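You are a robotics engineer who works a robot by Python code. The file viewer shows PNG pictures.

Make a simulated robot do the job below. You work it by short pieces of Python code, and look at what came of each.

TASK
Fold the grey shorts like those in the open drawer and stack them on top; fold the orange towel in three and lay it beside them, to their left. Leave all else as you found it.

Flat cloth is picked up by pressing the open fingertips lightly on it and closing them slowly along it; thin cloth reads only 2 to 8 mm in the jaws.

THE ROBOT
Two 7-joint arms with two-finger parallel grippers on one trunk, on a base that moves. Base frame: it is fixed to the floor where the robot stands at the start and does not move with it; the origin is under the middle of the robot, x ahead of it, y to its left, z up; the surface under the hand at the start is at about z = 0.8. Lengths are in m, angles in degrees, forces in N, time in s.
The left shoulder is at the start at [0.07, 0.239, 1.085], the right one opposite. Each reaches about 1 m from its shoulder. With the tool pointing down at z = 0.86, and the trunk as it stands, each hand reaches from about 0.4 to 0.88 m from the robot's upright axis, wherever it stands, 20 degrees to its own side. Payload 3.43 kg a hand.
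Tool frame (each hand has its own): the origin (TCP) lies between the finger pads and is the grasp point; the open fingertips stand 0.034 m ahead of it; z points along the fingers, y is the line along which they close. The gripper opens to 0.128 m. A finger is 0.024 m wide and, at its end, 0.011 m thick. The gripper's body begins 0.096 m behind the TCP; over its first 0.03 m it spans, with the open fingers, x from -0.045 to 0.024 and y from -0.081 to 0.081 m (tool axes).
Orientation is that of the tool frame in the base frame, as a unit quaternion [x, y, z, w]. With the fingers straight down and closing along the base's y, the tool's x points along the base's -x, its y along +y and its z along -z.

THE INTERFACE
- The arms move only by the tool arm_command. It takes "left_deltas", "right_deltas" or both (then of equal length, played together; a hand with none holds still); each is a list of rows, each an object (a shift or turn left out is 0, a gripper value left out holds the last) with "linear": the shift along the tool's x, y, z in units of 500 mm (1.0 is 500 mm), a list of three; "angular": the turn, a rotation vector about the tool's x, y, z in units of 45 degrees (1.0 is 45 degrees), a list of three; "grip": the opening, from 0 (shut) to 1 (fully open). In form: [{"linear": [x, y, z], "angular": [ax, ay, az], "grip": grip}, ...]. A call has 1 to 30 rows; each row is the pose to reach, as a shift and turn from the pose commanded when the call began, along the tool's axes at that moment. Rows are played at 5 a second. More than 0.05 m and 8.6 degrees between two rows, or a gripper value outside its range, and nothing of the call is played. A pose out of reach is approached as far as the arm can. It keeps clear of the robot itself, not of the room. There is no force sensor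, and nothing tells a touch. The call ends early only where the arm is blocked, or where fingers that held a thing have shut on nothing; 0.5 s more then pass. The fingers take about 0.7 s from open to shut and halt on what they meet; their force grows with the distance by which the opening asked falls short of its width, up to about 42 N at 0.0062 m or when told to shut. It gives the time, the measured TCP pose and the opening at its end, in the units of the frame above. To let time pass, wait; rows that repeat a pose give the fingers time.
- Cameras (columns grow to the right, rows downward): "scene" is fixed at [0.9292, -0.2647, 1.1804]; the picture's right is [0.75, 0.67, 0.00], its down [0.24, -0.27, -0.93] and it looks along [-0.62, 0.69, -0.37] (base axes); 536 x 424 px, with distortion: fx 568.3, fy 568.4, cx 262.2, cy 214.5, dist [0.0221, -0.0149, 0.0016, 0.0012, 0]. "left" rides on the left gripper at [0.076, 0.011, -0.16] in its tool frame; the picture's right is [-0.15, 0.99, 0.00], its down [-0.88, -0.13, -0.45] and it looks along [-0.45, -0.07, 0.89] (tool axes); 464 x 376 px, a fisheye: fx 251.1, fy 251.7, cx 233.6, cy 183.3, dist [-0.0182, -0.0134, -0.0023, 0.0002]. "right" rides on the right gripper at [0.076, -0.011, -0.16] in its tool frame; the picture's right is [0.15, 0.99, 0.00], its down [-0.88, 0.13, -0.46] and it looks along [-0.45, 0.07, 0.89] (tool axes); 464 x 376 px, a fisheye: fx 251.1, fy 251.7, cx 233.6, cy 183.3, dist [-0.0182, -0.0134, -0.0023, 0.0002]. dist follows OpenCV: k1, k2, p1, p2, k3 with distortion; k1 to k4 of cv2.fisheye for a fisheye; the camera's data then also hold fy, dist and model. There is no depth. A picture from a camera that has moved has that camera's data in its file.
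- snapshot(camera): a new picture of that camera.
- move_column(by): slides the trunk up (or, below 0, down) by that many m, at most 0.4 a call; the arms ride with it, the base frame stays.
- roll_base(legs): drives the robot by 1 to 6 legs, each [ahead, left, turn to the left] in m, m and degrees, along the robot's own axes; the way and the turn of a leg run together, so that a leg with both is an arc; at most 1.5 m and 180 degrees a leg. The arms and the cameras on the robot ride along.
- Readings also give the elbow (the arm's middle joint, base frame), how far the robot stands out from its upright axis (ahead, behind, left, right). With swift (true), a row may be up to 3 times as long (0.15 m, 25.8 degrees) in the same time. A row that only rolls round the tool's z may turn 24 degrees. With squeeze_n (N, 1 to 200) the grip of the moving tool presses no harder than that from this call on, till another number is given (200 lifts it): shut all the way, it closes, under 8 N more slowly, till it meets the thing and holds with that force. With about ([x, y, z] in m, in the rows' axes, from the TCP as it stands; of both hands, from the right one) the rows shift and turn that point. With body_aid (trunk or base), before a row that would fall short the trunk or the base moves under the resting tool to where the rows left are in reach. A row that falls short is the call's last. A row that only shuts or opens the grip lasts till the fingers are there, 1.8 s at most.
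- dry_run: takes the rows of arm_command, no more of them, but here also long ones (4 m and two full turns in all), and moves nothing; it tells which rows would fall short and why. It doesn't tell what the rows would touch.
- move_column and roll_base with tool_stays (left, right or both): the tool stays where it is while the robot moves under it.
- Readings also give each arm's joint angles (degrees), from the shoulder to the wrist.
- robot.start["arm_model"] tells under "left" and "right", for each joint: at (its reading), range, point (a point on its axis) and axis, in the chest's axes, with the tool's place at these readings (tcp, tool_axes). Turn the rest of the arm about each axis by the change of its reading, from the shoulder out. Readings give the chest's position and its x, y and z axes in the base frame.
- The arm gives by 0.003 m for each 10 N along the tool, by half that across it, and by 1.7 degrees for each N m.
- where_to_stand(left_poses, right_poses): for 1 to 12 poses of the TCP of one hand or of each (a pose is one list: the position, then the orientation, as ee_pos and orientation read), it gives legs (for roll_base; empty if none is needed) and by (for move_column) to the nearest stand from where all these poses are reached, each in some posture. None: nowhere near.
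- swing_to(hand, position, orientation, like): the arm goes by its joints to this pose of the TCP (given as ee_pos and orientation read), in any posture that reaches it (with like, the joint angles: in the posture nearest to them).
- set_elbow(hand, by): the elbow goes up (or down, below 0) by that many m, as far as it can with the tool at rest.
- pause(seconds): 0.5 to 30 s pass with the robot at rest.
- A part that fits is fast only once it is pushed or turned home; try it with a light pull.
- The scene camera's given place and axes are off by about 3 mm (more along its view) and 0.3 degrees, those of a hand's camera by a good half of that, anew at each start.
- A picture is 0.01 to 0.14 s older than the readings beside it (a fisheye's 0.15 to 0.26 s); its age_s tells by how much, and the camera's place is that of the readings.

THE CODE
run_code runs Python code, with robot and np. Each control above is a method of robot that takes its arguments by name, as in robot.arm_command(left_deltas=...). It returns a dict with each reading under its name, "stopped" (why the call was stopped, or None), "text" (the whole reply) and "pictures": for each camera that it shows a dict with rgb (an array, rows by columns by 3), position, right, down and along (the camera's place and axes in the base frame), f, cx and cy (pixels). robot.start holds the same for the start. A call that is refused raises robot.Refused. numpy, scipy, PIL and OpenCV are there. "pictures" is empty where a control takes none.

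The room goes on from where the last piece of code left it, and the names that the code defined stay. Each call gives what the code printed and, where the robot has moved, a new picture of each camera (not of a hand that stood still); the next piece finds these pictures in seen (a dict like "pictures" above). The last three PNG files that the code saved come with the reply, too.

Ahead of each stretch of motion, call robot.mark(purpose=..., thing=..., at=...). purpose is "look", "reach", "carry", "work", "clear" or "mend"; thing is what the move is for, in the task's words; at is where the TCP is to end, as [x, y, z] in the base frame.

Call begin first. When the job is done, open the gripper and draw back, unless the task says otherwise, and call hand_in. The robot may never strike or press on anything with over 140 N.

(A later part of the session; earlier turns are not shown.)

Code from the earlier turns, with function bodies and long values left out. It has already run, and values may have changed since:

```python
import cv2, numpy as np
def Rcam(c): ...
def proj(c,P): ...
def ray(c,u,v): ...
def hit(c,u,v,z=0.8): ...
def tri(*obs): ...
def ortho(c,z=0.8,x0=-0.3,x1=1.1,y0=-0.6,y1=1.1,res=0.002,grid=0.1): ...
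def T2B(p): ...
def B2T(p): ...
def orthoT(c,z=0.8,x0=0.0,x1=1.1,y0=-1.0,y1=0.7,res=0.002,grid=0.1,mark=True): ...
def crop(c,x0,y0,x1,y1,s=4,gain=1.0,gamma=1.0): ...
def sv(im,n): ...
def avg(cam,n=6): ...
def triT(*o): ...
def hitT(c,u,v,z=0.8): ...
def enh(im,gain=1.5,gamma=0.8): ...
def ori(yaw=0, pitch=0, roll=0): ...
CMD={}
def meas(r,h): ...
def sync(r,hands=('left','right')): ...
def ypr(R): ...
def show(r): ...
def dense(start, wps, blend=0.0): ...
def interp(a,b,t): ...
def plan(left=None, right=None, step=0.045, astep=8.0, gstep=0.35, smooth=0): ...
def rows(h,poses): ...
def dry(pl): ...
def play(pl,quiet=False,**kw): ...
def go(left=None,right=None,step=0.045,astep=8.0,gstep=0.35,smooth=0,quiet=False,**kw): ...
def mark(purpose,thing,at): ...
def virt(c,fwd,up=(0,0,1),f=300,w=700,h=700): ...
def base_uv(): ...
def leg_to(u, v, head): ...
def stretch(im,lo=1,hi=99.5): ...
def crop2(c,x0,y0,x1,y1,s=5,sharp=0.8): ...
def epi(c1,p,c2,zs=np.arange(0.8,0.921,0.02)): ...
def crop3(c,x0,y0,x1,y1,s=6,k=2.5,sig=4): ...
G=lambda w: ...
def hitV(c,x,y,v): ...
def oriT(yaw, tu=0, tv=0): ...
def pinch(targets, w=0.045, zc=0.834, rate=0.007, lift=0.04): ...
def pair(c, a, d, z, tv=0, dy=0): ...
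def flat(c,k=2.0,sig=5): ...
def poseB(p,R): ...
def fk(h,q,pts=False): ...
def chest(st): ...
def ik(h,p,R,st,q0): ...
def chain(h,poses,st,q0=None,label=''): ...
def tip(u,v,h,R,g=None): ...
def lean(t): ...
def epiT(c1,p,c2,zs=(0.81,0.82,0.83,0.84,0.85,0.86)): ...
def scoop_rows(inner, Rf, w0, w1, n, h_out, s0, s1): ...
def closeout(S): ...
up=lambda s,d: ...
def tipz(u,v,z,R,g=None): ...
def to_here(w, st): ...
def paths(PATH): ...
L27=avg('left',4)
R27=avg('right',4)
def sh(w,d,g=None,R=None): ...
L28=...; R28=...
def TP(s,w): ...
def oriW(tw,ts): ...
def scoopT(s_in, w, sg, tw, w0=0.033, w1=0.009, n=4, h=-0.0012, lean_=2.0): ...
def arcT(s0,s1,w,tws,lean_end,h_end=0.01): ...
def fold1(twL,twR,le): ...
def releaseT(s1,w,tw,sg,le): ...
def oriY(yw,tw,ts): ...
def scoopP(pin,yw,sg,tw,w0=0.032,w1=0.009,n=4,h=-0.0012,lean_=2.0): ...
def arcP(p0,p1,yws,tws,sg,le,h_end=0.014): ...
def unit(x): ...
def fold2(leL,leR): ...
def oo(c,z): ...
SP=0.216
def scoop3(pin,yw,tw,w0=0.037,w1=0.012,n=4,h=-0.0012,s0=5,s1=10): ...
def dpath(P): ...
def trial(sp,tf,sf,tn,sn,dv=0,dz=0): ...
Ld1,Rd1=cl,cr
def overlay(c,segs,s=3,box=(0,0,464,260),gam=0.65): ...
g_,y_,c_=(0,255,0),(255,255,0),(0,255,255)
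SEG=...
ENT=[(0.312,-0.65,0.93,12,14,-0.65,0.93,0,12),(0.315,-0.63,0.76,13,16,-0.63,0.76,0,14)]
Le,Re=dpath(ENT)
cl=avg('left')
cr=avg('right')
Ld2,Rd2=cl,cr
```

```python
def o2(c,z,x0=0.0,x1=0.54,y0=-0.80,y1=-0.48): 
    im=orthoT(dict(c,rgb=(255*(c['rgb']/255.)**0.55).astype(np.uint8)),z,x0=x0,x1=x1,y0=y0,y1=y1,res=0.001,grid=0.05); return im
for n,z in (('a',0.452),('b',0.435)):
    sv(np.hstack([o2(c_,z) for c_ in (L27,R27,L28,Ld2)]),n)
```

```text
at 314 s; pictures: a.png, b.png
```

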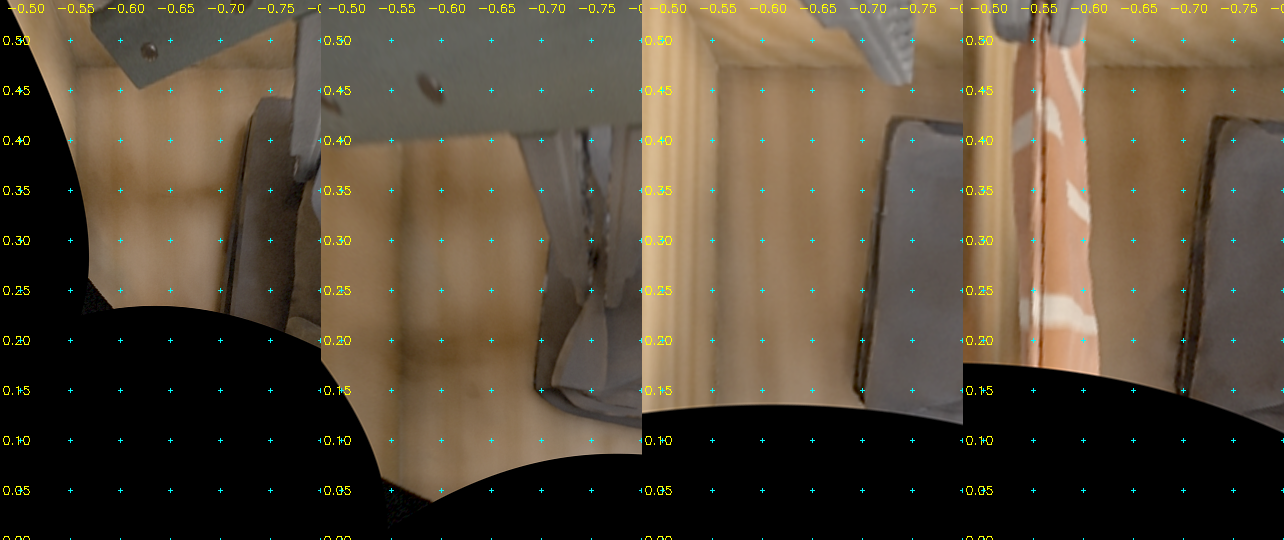

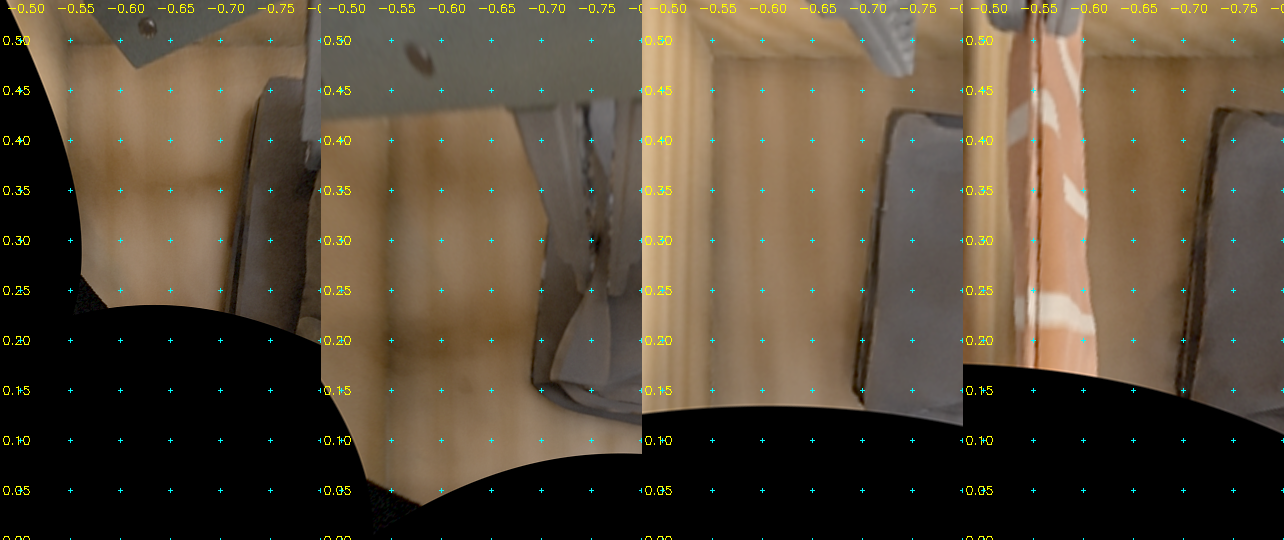

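```python
P1=[(0.322,-0.605,0.68,14,17,-0.605,0.68,0,16),(0.350,-0.580,0.62,15,18,-0.580,0.62,-1,18),(0.352,-0.578,0.588,15,18,-0.578,0.588,-1,19)]
P2=[(0.352,-0.603,0.556,15,17,-0.603,0.556,-1,20),(0.352,-0.635,0.526,15,17,-0.632,0.529,-1,22),(0.352,-0.665,0.499,15,19,-0.657,0.505,-1,25),(0.352,-0.690,0.476,15,25,-0.677,0.486,-1,28)]
L1,R1_=dpath(P1); L2_,R2_=dpath(P2)
r=dry(plan(left=L1+L2_,right=R1_+R2_,step=0.02))
if 'short' not in r['text']:
    mark('carry','orange towel, folded',L1[-1][0])
    r=go(left=L1,right=R1_,step=[0.03,0.025,0.016],smooth=1)
    cl=avg('left'); cr=avg('right'); Ld3,Rd3=cl,cr
    gm=lambda c,g=0.6: dict(c,rgb=(255*(c['rgb']/255.)**g).astype(np.uint8))
    sv(np.hstack([crop(gm(cl),120,0,340,220,3),crop(gm(cr),120,0,340,220,3)]),'a')
```

```text
22 rows: every row is in reach
t=316.3 stopped=None
 left: p=[ 0.3439 -0.5879  0.6191] ypr=[-0.  15.1 18.1] gap=0.0062 elbow=[ 0.24 -0.39  1.04] q=[74, 20, -122, 95, 51, -74, 96]
 right: p=[ 0.1373 -0.5897  0.6206] ypr=[-0.2 -1.  19. ] gap=0.0028 elbow=[ 0.23 -0.96  0.99] q=[66, 0, -120, 101, -130, 51, -62]
 base uv=[-0.225 -0.752] head=0.0 chest z=1.1714
at 317 s; pictures: scene, right, left, a.png
```

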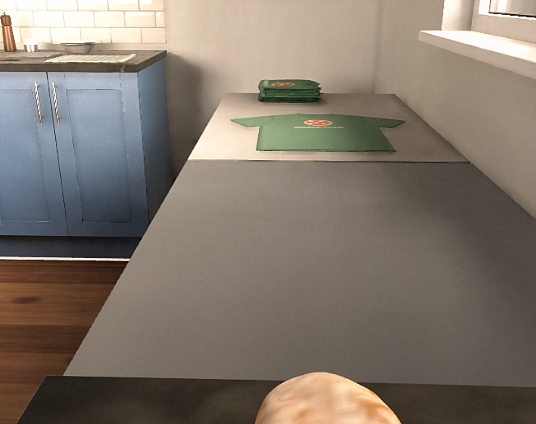

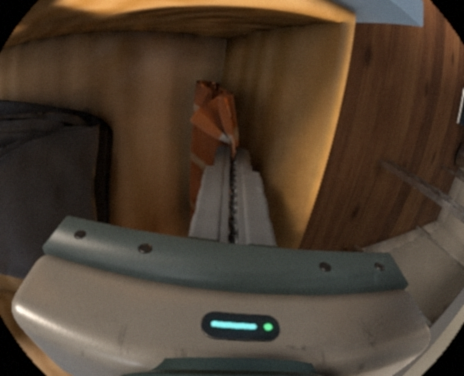

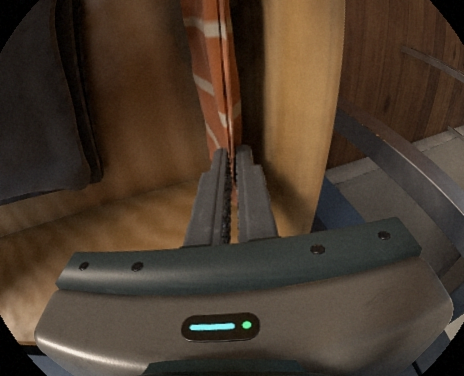

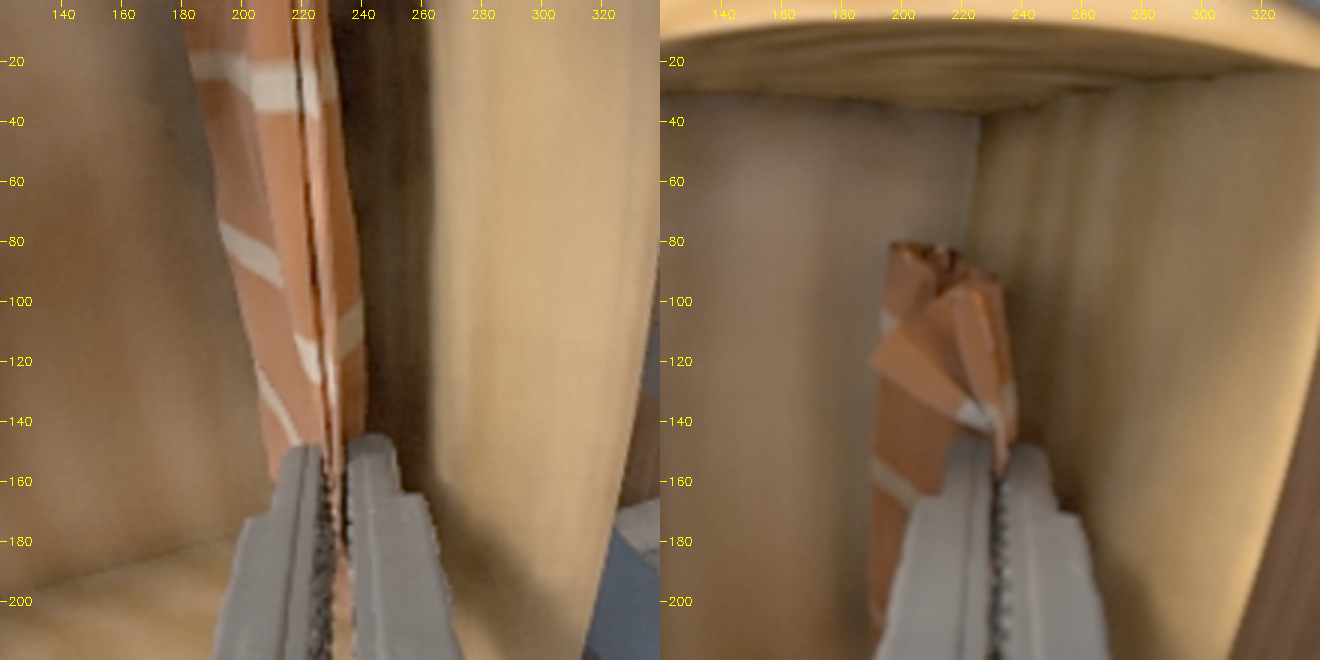

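```python
for z in (0.445,0.452,0.46): print(z,'corner',hitT(cr,226,38.5,z),hitT(cr,221.5,80,z),'towel bottom',hitT(cr,196.5,81,z),hitT(cr,219,82,z),'L edge',hitT(cl,183,10,z),hitT(cl,210,150,z))
print('inner top',triT((Rd3,354.5,23),(Rd2,290.8,67.2)))
print('stack near',triT((Rd3,112,127),(Rd2,161,121)),triT((Rd3,99,126),(Rd2,155,118)))
print('stack far',triT((Ld3,102,178),(Ld2,147,138.5)))
sv(np.hstack([crop(gm(cl,0.5),0,0,200,220,3),crop(gm(cr,0.5),0,40,200,260,3)]),'a')
```

```text
0.445 corner [ 0.026 -0.556  0.445] [ 0.083 -0.554  0.445] towel bottom [ 0.087 -0.587  0.445] [ 0.086 -0.557  0.445] L edge [ 0.233 -0.58   0.445] [ 0.435 -0.569  0.445]
0.452 corner [ 0.027 -0.558  0.452] [ 0.083 -0.556  0.452] towel bottom [ 0.087 -0.589  0.452] [ 0.086 -0.559  0.452] L edge [ 0.233 -0.581  0.452] [ 0.43  -0.57   0.452]
0.46 corner [ 0.028 -0.56   0.46 ] [ 0.082 -0.558  0.46 ] towel bottom [ 0.086 -0.59   0.46 ] [ 0.085 -0.561  0.46 ] L edge [ 0.233 -0.582  0.46 ] [ 0.425 -0.572  0.46 ]
inner top (array([ 0.017, -0.539,  0.651]), array([0.0018, 0.0018]))
stack near (array([ 0.153, -0.695,  0.441]), array([0.0015, 0.0015])) (array([ 0.139, -0.706,  0.478]), array([0.0002, 0.0002]))
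stack far (array([ 0.423, -0.73 ,  0.458]), array([0.0005, 0.0005]))
at 317 s; pictures: a.png
```

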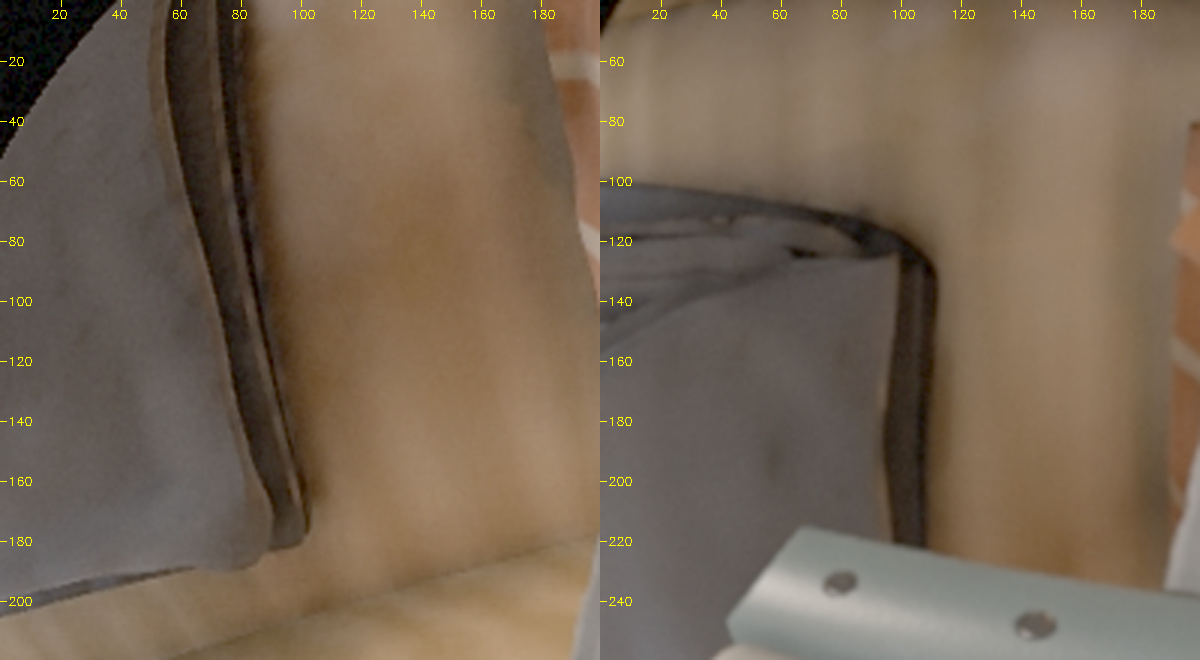

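```python
P2=[(0.352,-0.592,0.560,15,17,-0.592,0.560,-1,20),(0.352,-0.628,0.523,15,17,-0.626,0.525,-1,22),(0.352,-0.660,0.495,15,19,-0.655,0.500,-1,25),(0.352,-0.684,0.475,15,25,-0.675,0.483,-1,29)]
L2_,R2_=dpath(P2)
mark('carry','orange towel, folded',L2_[-1][0])
r=go(left=L2_,right=R2_,step=0.017,smooth=1)
print({h:(meas(r,h)[0]-CMD[h][0]).round(4) for h in CMD})
cl=avg('left'); cr=avg('right'); Ld4,Rd4=cl,cr
sv(np.hstack([crop(gm(cl),130,0,370,240,3),crop(gm(cr),130,0,370,240,3)]),'a')
def o3(c,z): return orthoT(gm(c),z,x0=0.0,x1=0.50,y0=-0.78,y1=-0.52,res=0.0006,grid=0.05)
sv(np.hstack([o3(cl,0.458),o3(cr,0.458)]),'b')
```

```text
t=319.6 stopped=None
 left: p=[ 0.3447 -0.6986  0.5039] ypr=[-0.2 15.  25. ] gap=0.0062 elbow=[ 0.2  -0.56  0.94] q=[59, -3, -122, 60, 53, -74, 90]
 right: p=[ 0.1376 -0.6928  0.5132] ypr=[ 0.1 -0.8 29. ] gap=0.0028 elbow=[ 0.17 -1.08  0.91] q=[54, 17, -121, 96, -146, 32, -71]
 base uv=[-0.225 -0.752] head=0.0 chest z=1.1718
{'left': array([ 0.0007, -0.0002, -0.0009]), 'right': array([ 0.0011, -0.0013,  0.0005])}
at 320 s; pictures: scene, right, left, a.png, b.png
```

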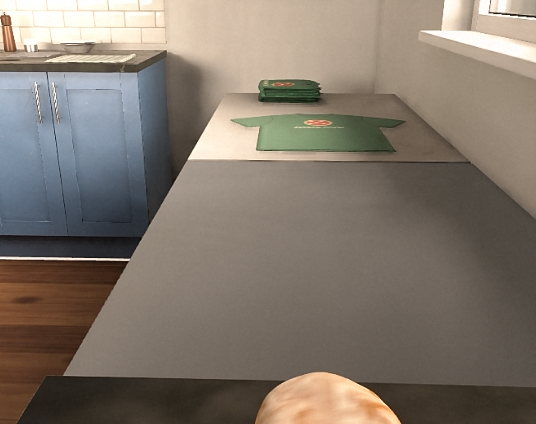

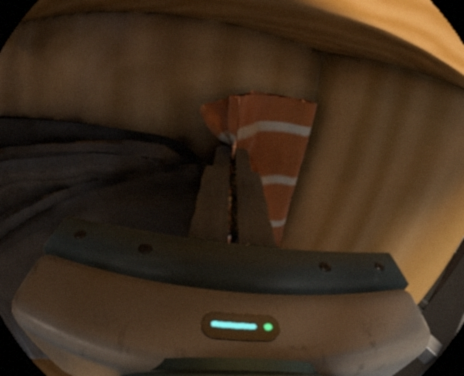

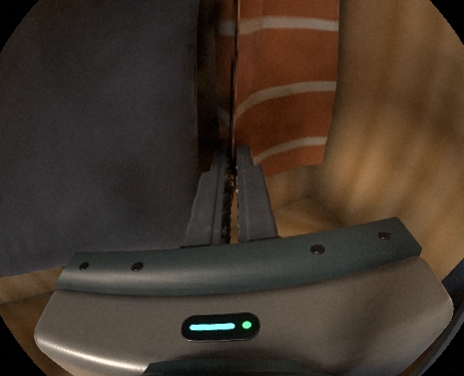

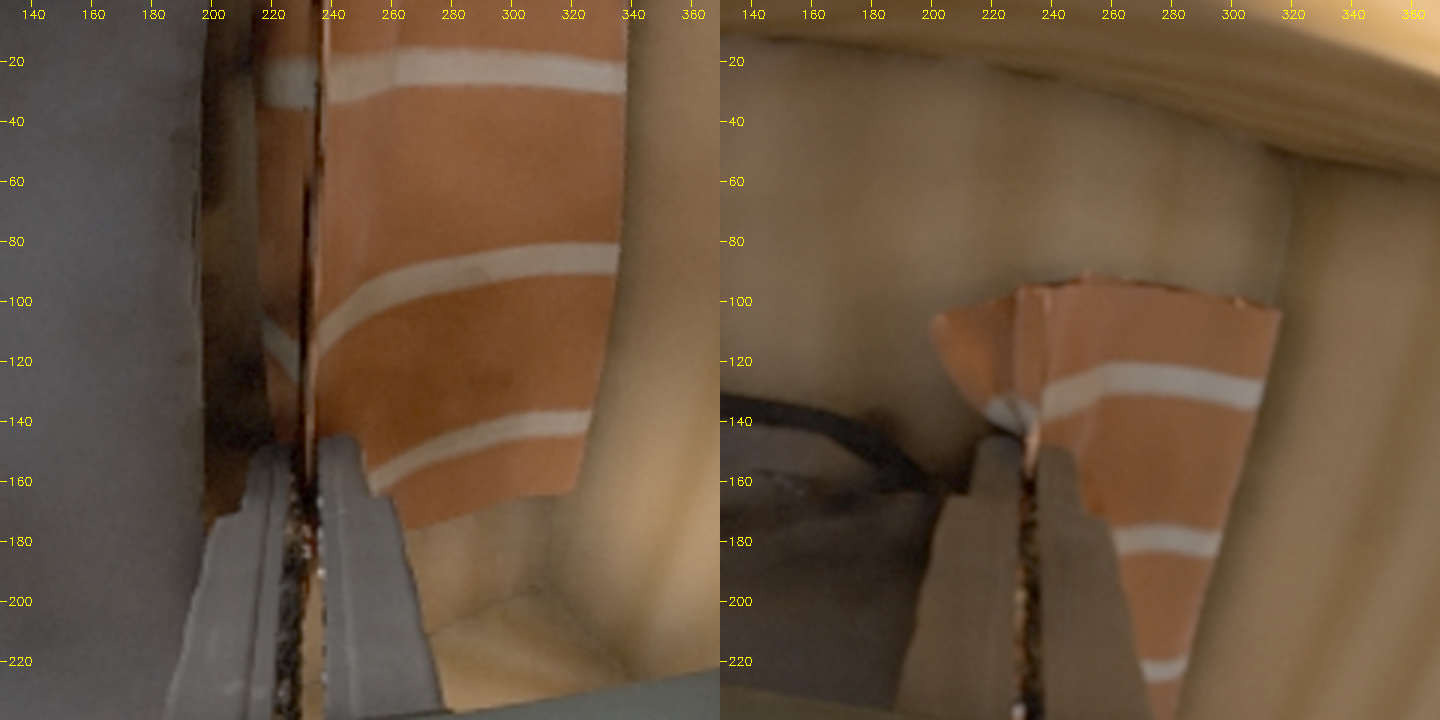

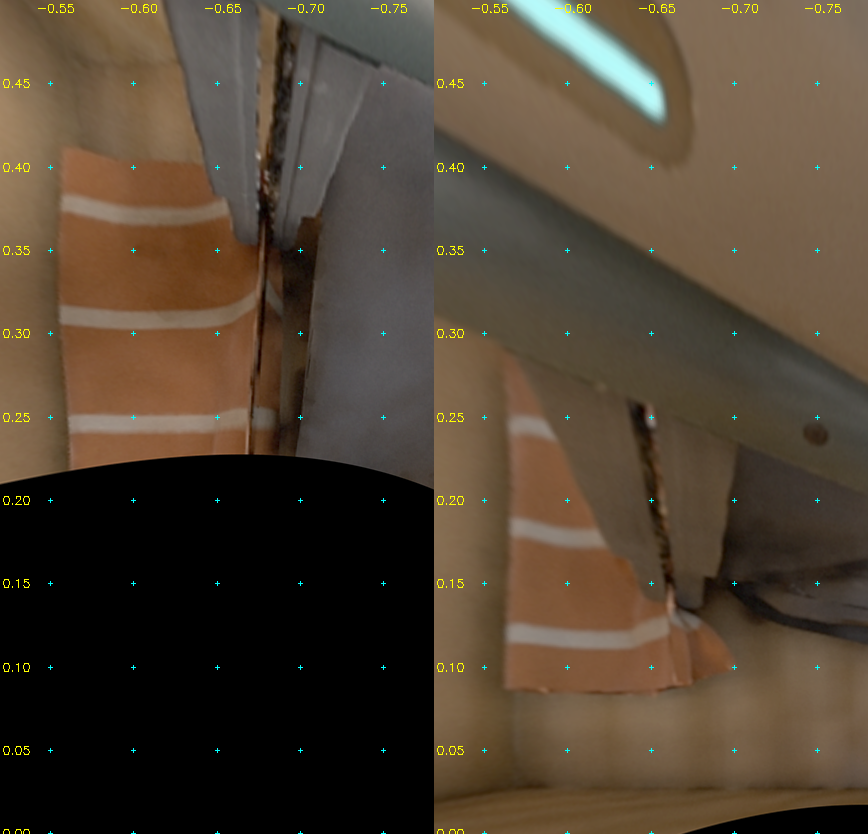

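```python
def T4(uf,vf,zf,tf,sf,vn,zn,tn,sn,g): return tipz(uf,vf,zf,oriY(0,tf,sf),g),tipz(uf-SP-0.001,vn,zn,oriY(0,tn,sn),g)
W=[T4(0.353,-0.695,0.472,15,34,-0.685,0.482,-1,36,0.0)]
pl=plan(left=[w[0] for w in W],right=[w[1] for w in W],step=0.008,astep=3.5)
W2=[T4(0.353,-0.692,0.475,15,34,-0.680,0.486,-1,36,G(0.016)),T4(0.350,-0.708,0.497,15,32,-0.697,0.508,-1,33,G(0.02)),T4(0.335,-0.70,0.55,15,18,-0.695,0.555,-1,18,G(0.03))]
r=dry(plan(left=[w[0] for w in W+W2],right=[w[1] for w in W+W2],step=0.012,astep=4))
if 'short' not in r['text']:
    mark('carry','orange towel, folded',W[-1][0][0])
    play(pl,quiet=True)
    cl5=avg('left',3); cr5=avg('right',3)
    mark('clear','orange towel, folded',W2[-1][0][0])
    W2[-1]=T4(0.346,-0.70,0.55,15,18,-0.695,0.555,-1,18,G(0.04))
    r=go(left=[w[0] for w in W2],right=[w[1] for w in W2],step=[0.01,0.012,0.025],gstep=[0.045,0.1,0.2],astep=6)
    cl=avg('left'); cr=avg('right'); Ld6,Rd6=cl,cr
    sv(np.hstack([crop(gm(cl5),130,0,370,240,3),crop(gm(cr5),130,0,370,240,3)]),'c')
    sv(np.hstack([crop(gm(cl),130,0,370,240,3),crop(gm(cr),130,0,370,240,3)]),'a')
    sv(np.hstack([o3(cl,0.458),o3(cr,0.458)]),'b')
```

```text
13 rows: every row is in reach
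t=323.9 stopped=None
 left: p=[ 0.3388 -0.7105  0.5808] ypr=[ 0.1 14.9 18.3] gap=0.0396 elbow=[ 0.23 -0.5   0.98] q=[65, 5, -116, 80, 51, -79, 94]
 right: p=[ 0.1311 -0.7065  0.5871] ypr=[ 0.1 -0.9 18.1] gap=0.0397 elbow=[ 0.2  -1.09  0.94] q=[59, 17, -116, 109, -138, 54, -71]
 base uv=[-0.225 -0.752] head=0.1 chest z=1.1716
at 324 s; pictures: scene, right, left, c.png, a.png, b.png
```

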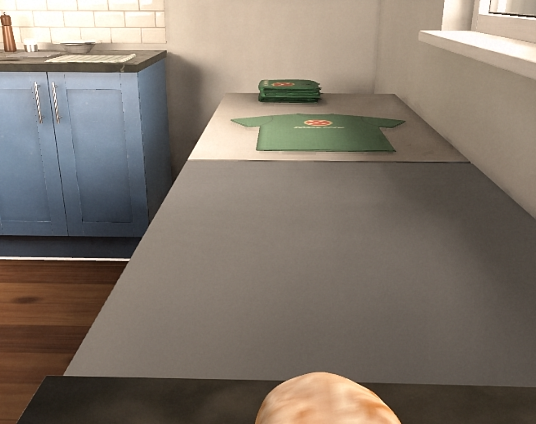

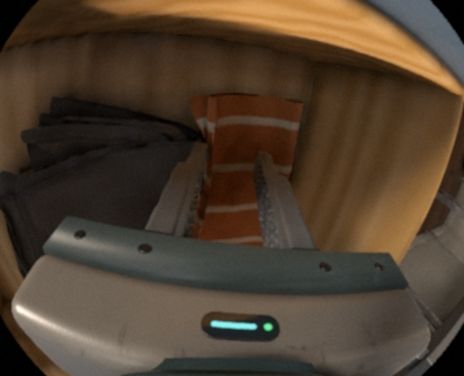

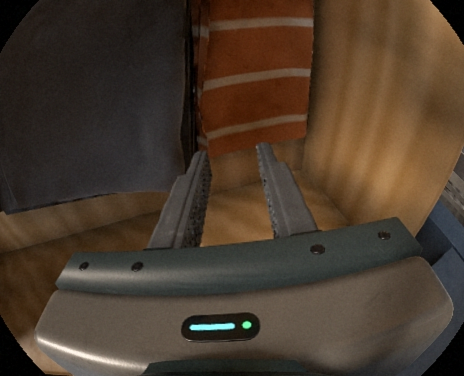

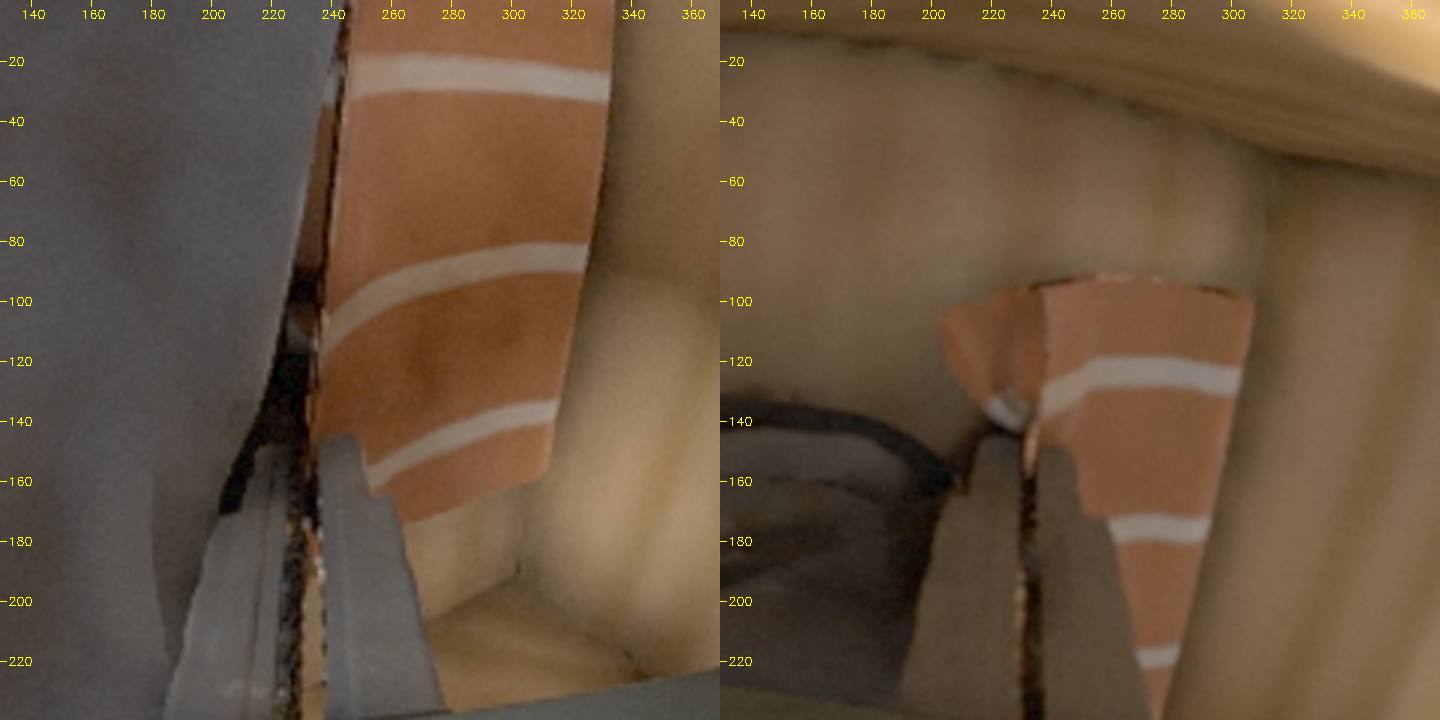

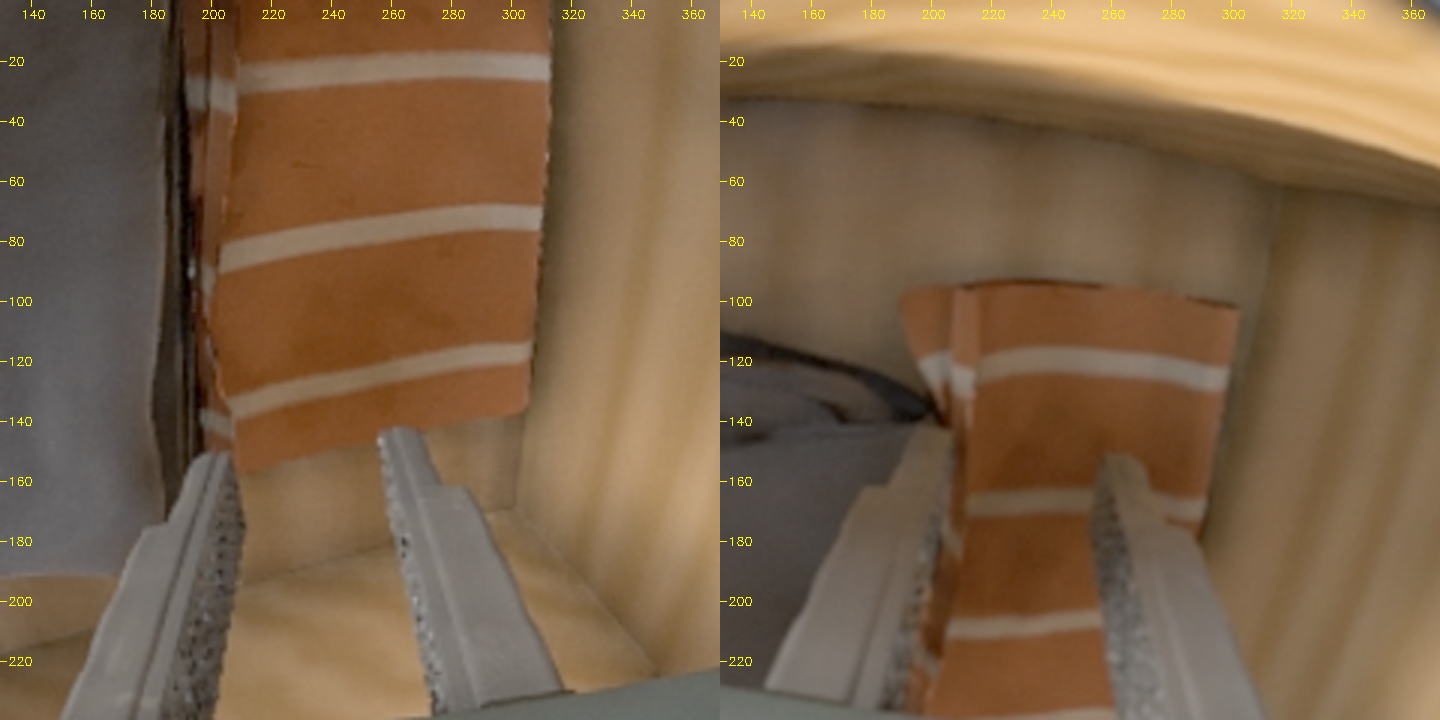

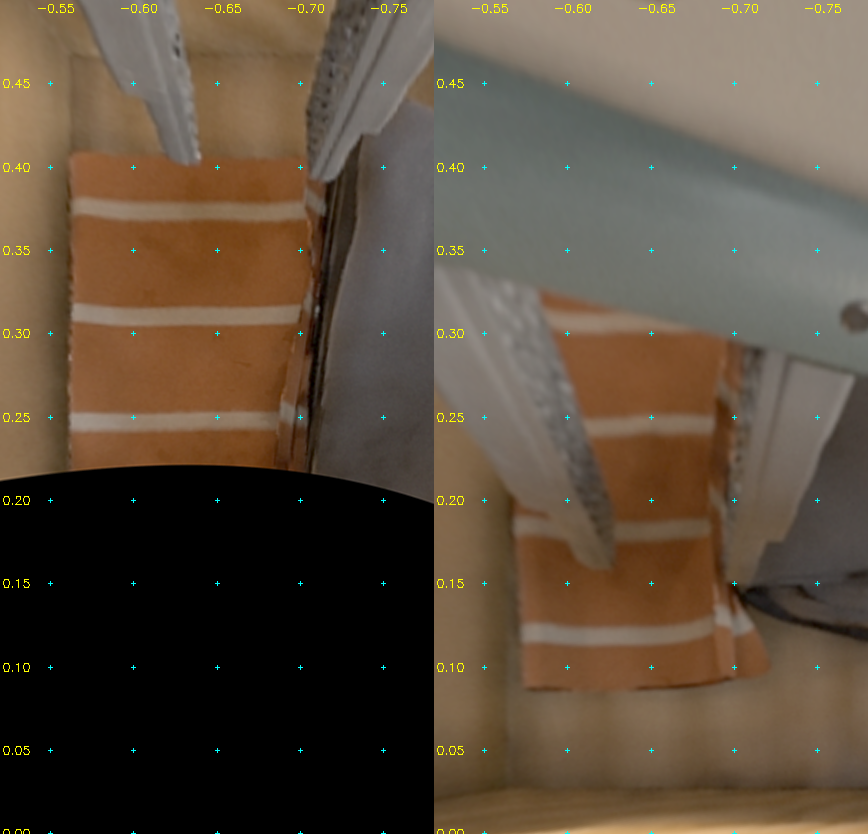

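```python
cl=avg('left',12); cr=avg('right',12); Ld6,Rd6=cl,cr
sv(np.hstack([crop(gm(cl,0.5),165,0,265,170,6),crop(gm(cr,0.5),165,80,265,250,6)]),'a')
print(B2T(cl['position']),B2T(cr['position']))
```

```text
[ 0.22581248 -0.75084795  0.7118    ] [ 0.0588073  -0.76713177  0.7368    ]
at 324 s; pictures: a.png
```

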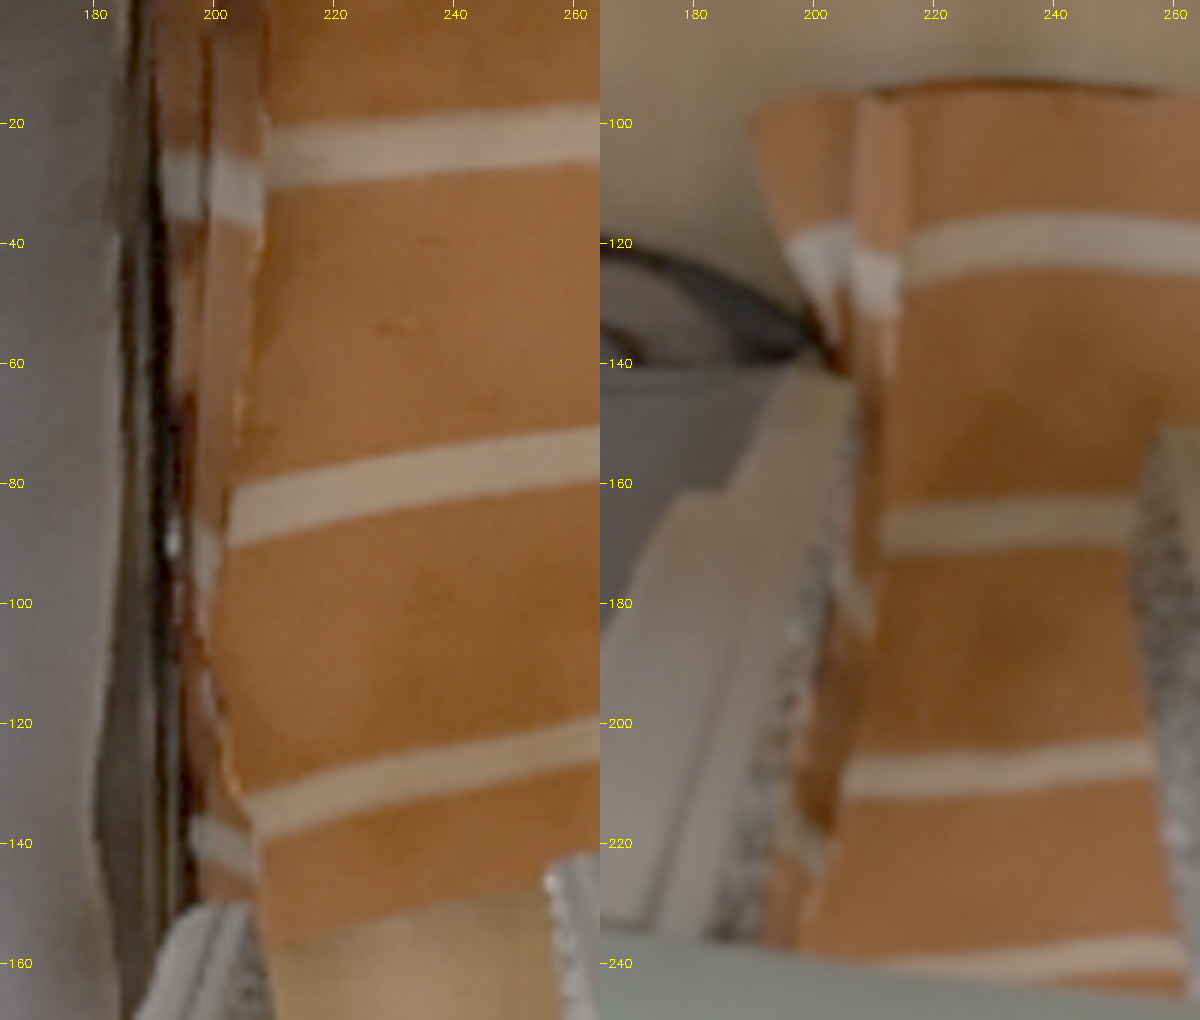

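```python
print('lip top',triT((cl,207.5,32),(cr,203,223.5)))
print('lip root',triT((cl,200,29.5),(cr,198,220)))
print('flap by lip',triT((cl,210,25.5),(cr,206,209)))
print('flap mid',triT((cl,260,21.5),(cr,252,206)))
for z in (0.462,0.472,0.48): print(z,hitT(cr,214,127.5,z),hitT(cr,208,126,z),hitT(cr,197,123,z),hitT(cr,189.5,97,z),hitT(cr,302,102,z))
```

```text
lip top (array([ 0.251, -0.695,  0.482]), array([0.0006, 0.0006]))
lip root (array([ 0.248, -0.701,  0.478]), array([0.0007, 0.0007]))
flap by lip (array([ 0.247, -0.685,  0.454]), array([0.0006, 0.0006]))
flap mid (array([ 0.247, -0.621,  0.451]), array([0.0059, 0.0059]))
0.462 [ 0.13  -0.69   0.462] [ 0.129 -0.697  0.462] [ 0.126 -0.711  0.462] [ 0.096 -0.722  0.462] [ 0.086 -0.578  0.462]
0.472 [ 0.128 -0.693  0.472] [ 0.126 -0.7    0.472] [ 0.123 -0.713  0.472] [ 0.095 -0.724  0.472] [ 0.085 -0.585  0.472]
0.48 [ 0.126 -0.695  0.48 ] [ 0.124 -0.702  0.48 ] [ 0.122 -0.714  0.48 ] [ 0.094 -0.725  0.48 ] [ 0.085 -0.59   0.48 ]
at 324 s; pictures: none, as the robot has not moved
```

```python
L=[tipz(0.322,-0.675,0.66,oriY(0,14,12),G(0.07)),tipz(0.29,-0.63,0.80,oriY(0,12,6),1.0),tipz(0.26,-0.58,0.92,oriY(0,8,0),1.0)]
R_=[tipz(0.115,-0.72,0.66,oriY(0,0,15),G(0.07)),tipz(0.125,-0.80,0.80,oriY(0,3,8),1.0),tipz(0.16,-0.88,0.92,oriY(0,6,0),1.0)]
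pl=plan(left=L,right=R_,step=0.04,smooth=1)
r=dry(pl)
if 'short' not in r['text']:
    mark('clear','orange towel, folded',L[-1][0])
    play(pl)
    cl=avg('left',10); cr=avg('right',10); Lf,Rf_=cl,cr
    def o4(c,z): return orthoT(gm(c),z,x0=-0.03,x1=0.52,y0=-1.15,y1=-0.50,res=0.001,grid=0.05)
    sv(np.hstack([o4(cl,0.47),o4(cr,0.47)]),'a')
    sv(np.hstack([o4(L28,0.47),o4(R28,0.47)]),'b')
    sv(np.hstack([crop(gm(cl),60,0,300,200,3),crop(gm(cr),150,0,390,200,3)]),'c')
```

```text
12 rows: right hand would fall short: row 10, 11, 12 (row 10: joint 4 at its end (1 is at the shoulder); short by 0.013 m and 1.0 degrees; the last pose is in reach with the trunk moved by -0.05 m; with body_aid the robot looks for a place from which the rows are in reach)
at 324 s; pictures: scene
```

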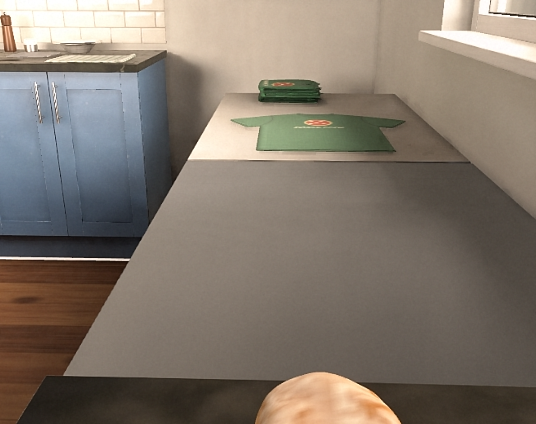

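```python
L=[tipz(0.322,-0.675,0.66,oriY(0,14,12),G(0.07)),tipz(0.295,-0.62,0.80,oriY(0,12,6),1.0),tipz(0.27,-0.57,0.92,oriY(0,8,0),1.0)]
R_=[tipz(0.115,-0.72,0.66,oriY(0,0,15),G(0.07)),tipz(0.135,-0.78,0.80,oriY(0,1,7),1.0),tipz(0.19,-0.83,0.92,oriY(0,2,0),1.0)]
pl=plan(left=L,right=R_,step=0.04,smooth=1)
r=dry(pl)
if 'short' not in r['text']:
    mark('clear','orange towel, folded',L[-1][0])
    play(pl)
    cl=avg('left',10); cr=avg('right',10); Lf,Rf_=cl,cr
    def o4(c,z): return orthoT(gm(c),z,x0=-0.03,x1=0.52,y0=-1.15,y1=-0.50,res=0.001,grid=0.05)
    sv(np.hstack([o4(cl,0.47),o4(cr,0.47)]),'a')
    sv(np.hstack([o4(L28,0.47),o4(R28,0.47)]),'b')
    sv(np.hstack([crop(gm(cl),40,0,280,200,3),crop(gm(cr),150,0,390,200,3)]),'c')
```

```text
11 rows: every row is in reach
t=327.1 stopped=None
 left: p=[ 0.2655 -0.5701  0.9538] ypr=[-0.1  8.2  0.1] gap=0.1276 elbow=[ 0.18 -0.24  1.21] q=[98, 44, -96, 131, 86, -86, 87]
 right: p=[ 0.1894 -0.8305  0.9536] ypr=[0.2 2.  0.2] gap=0.1277 elbow=[ 0.23 -1.16  1.24] q=[101, 28, -98, 134, -87, 82, -74]
 base uv=[-0.225 -0.752] head=0.0 chest z=1.1692
at 327 s; pictures: scene, right, left, a.png, b.png, c.png
```

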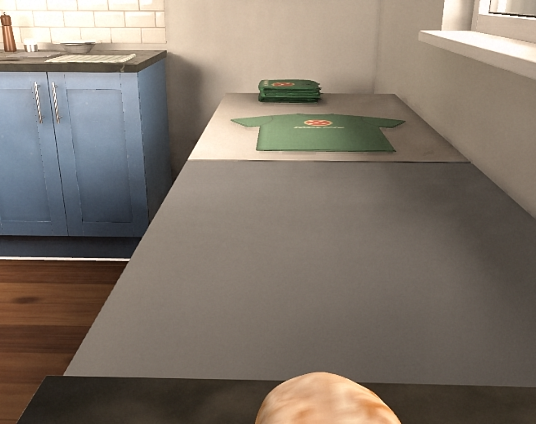

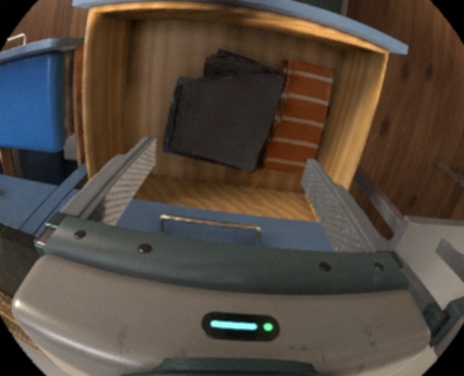

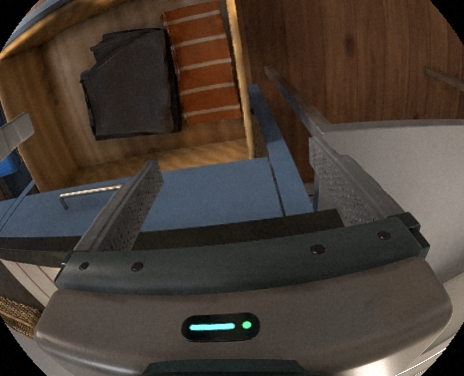

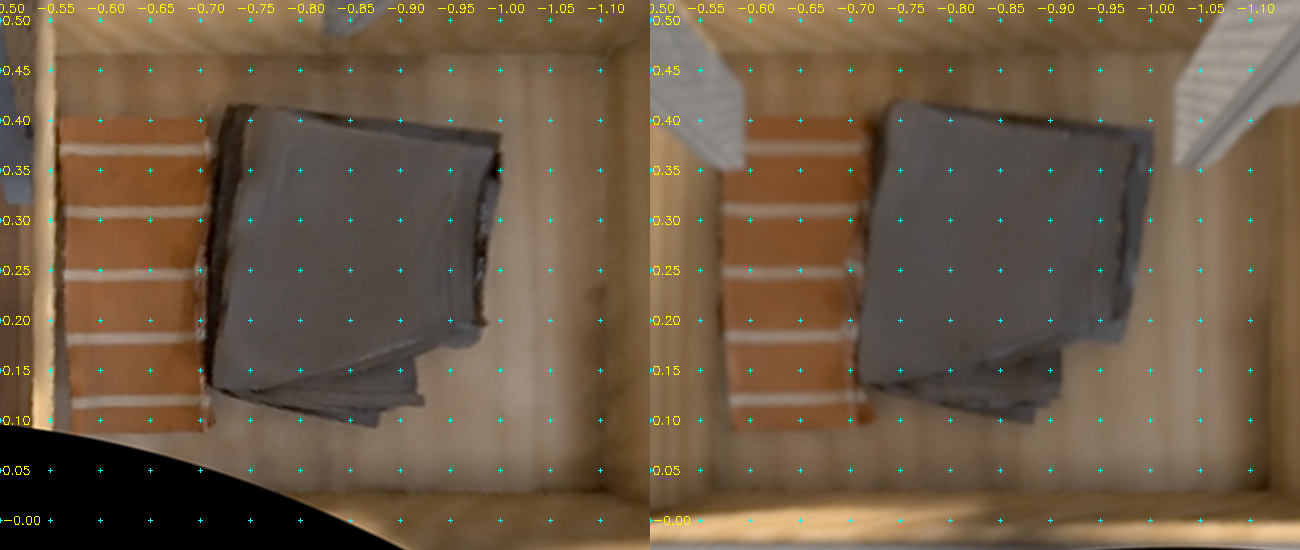

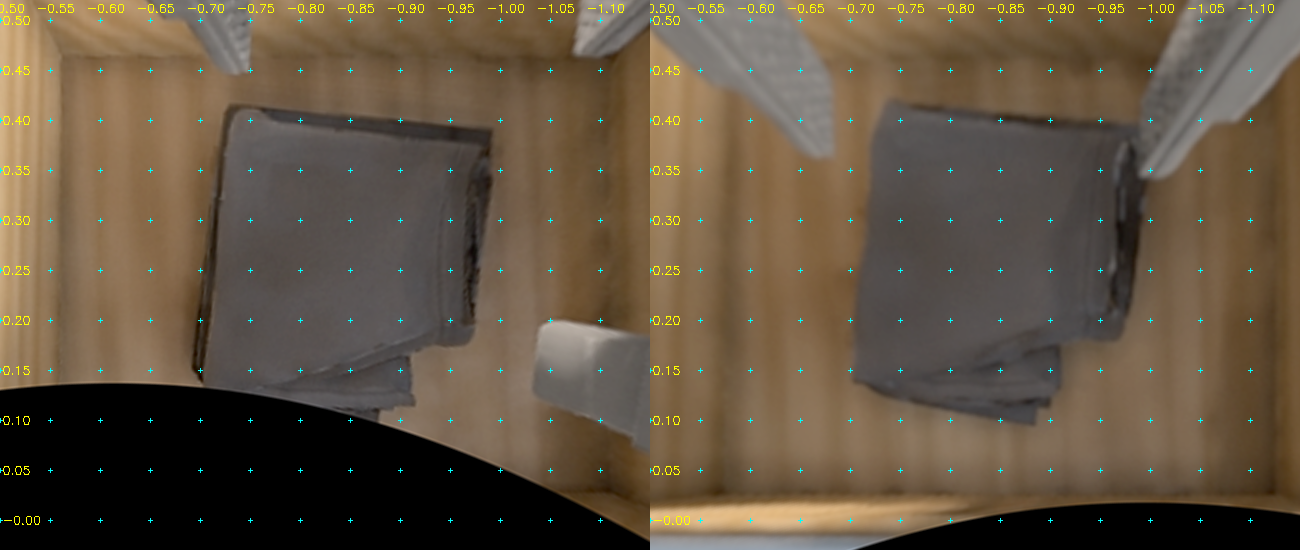

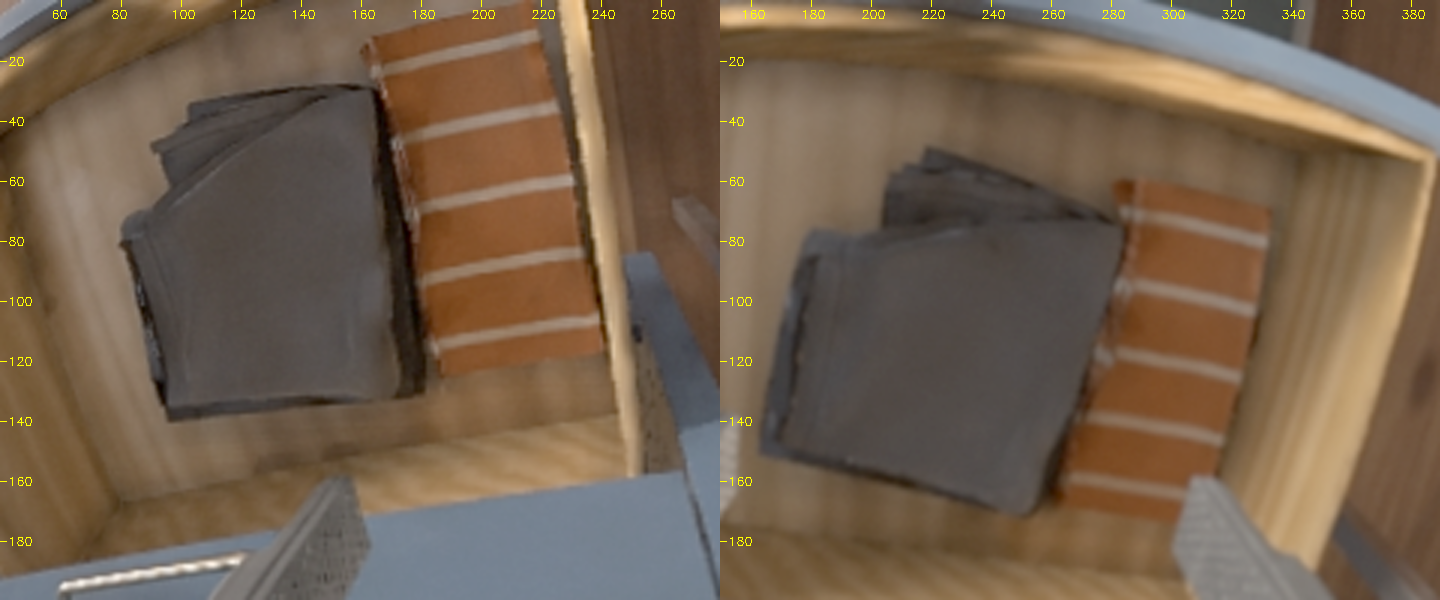

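Request:
hand_in()

```text
Handed in.
```

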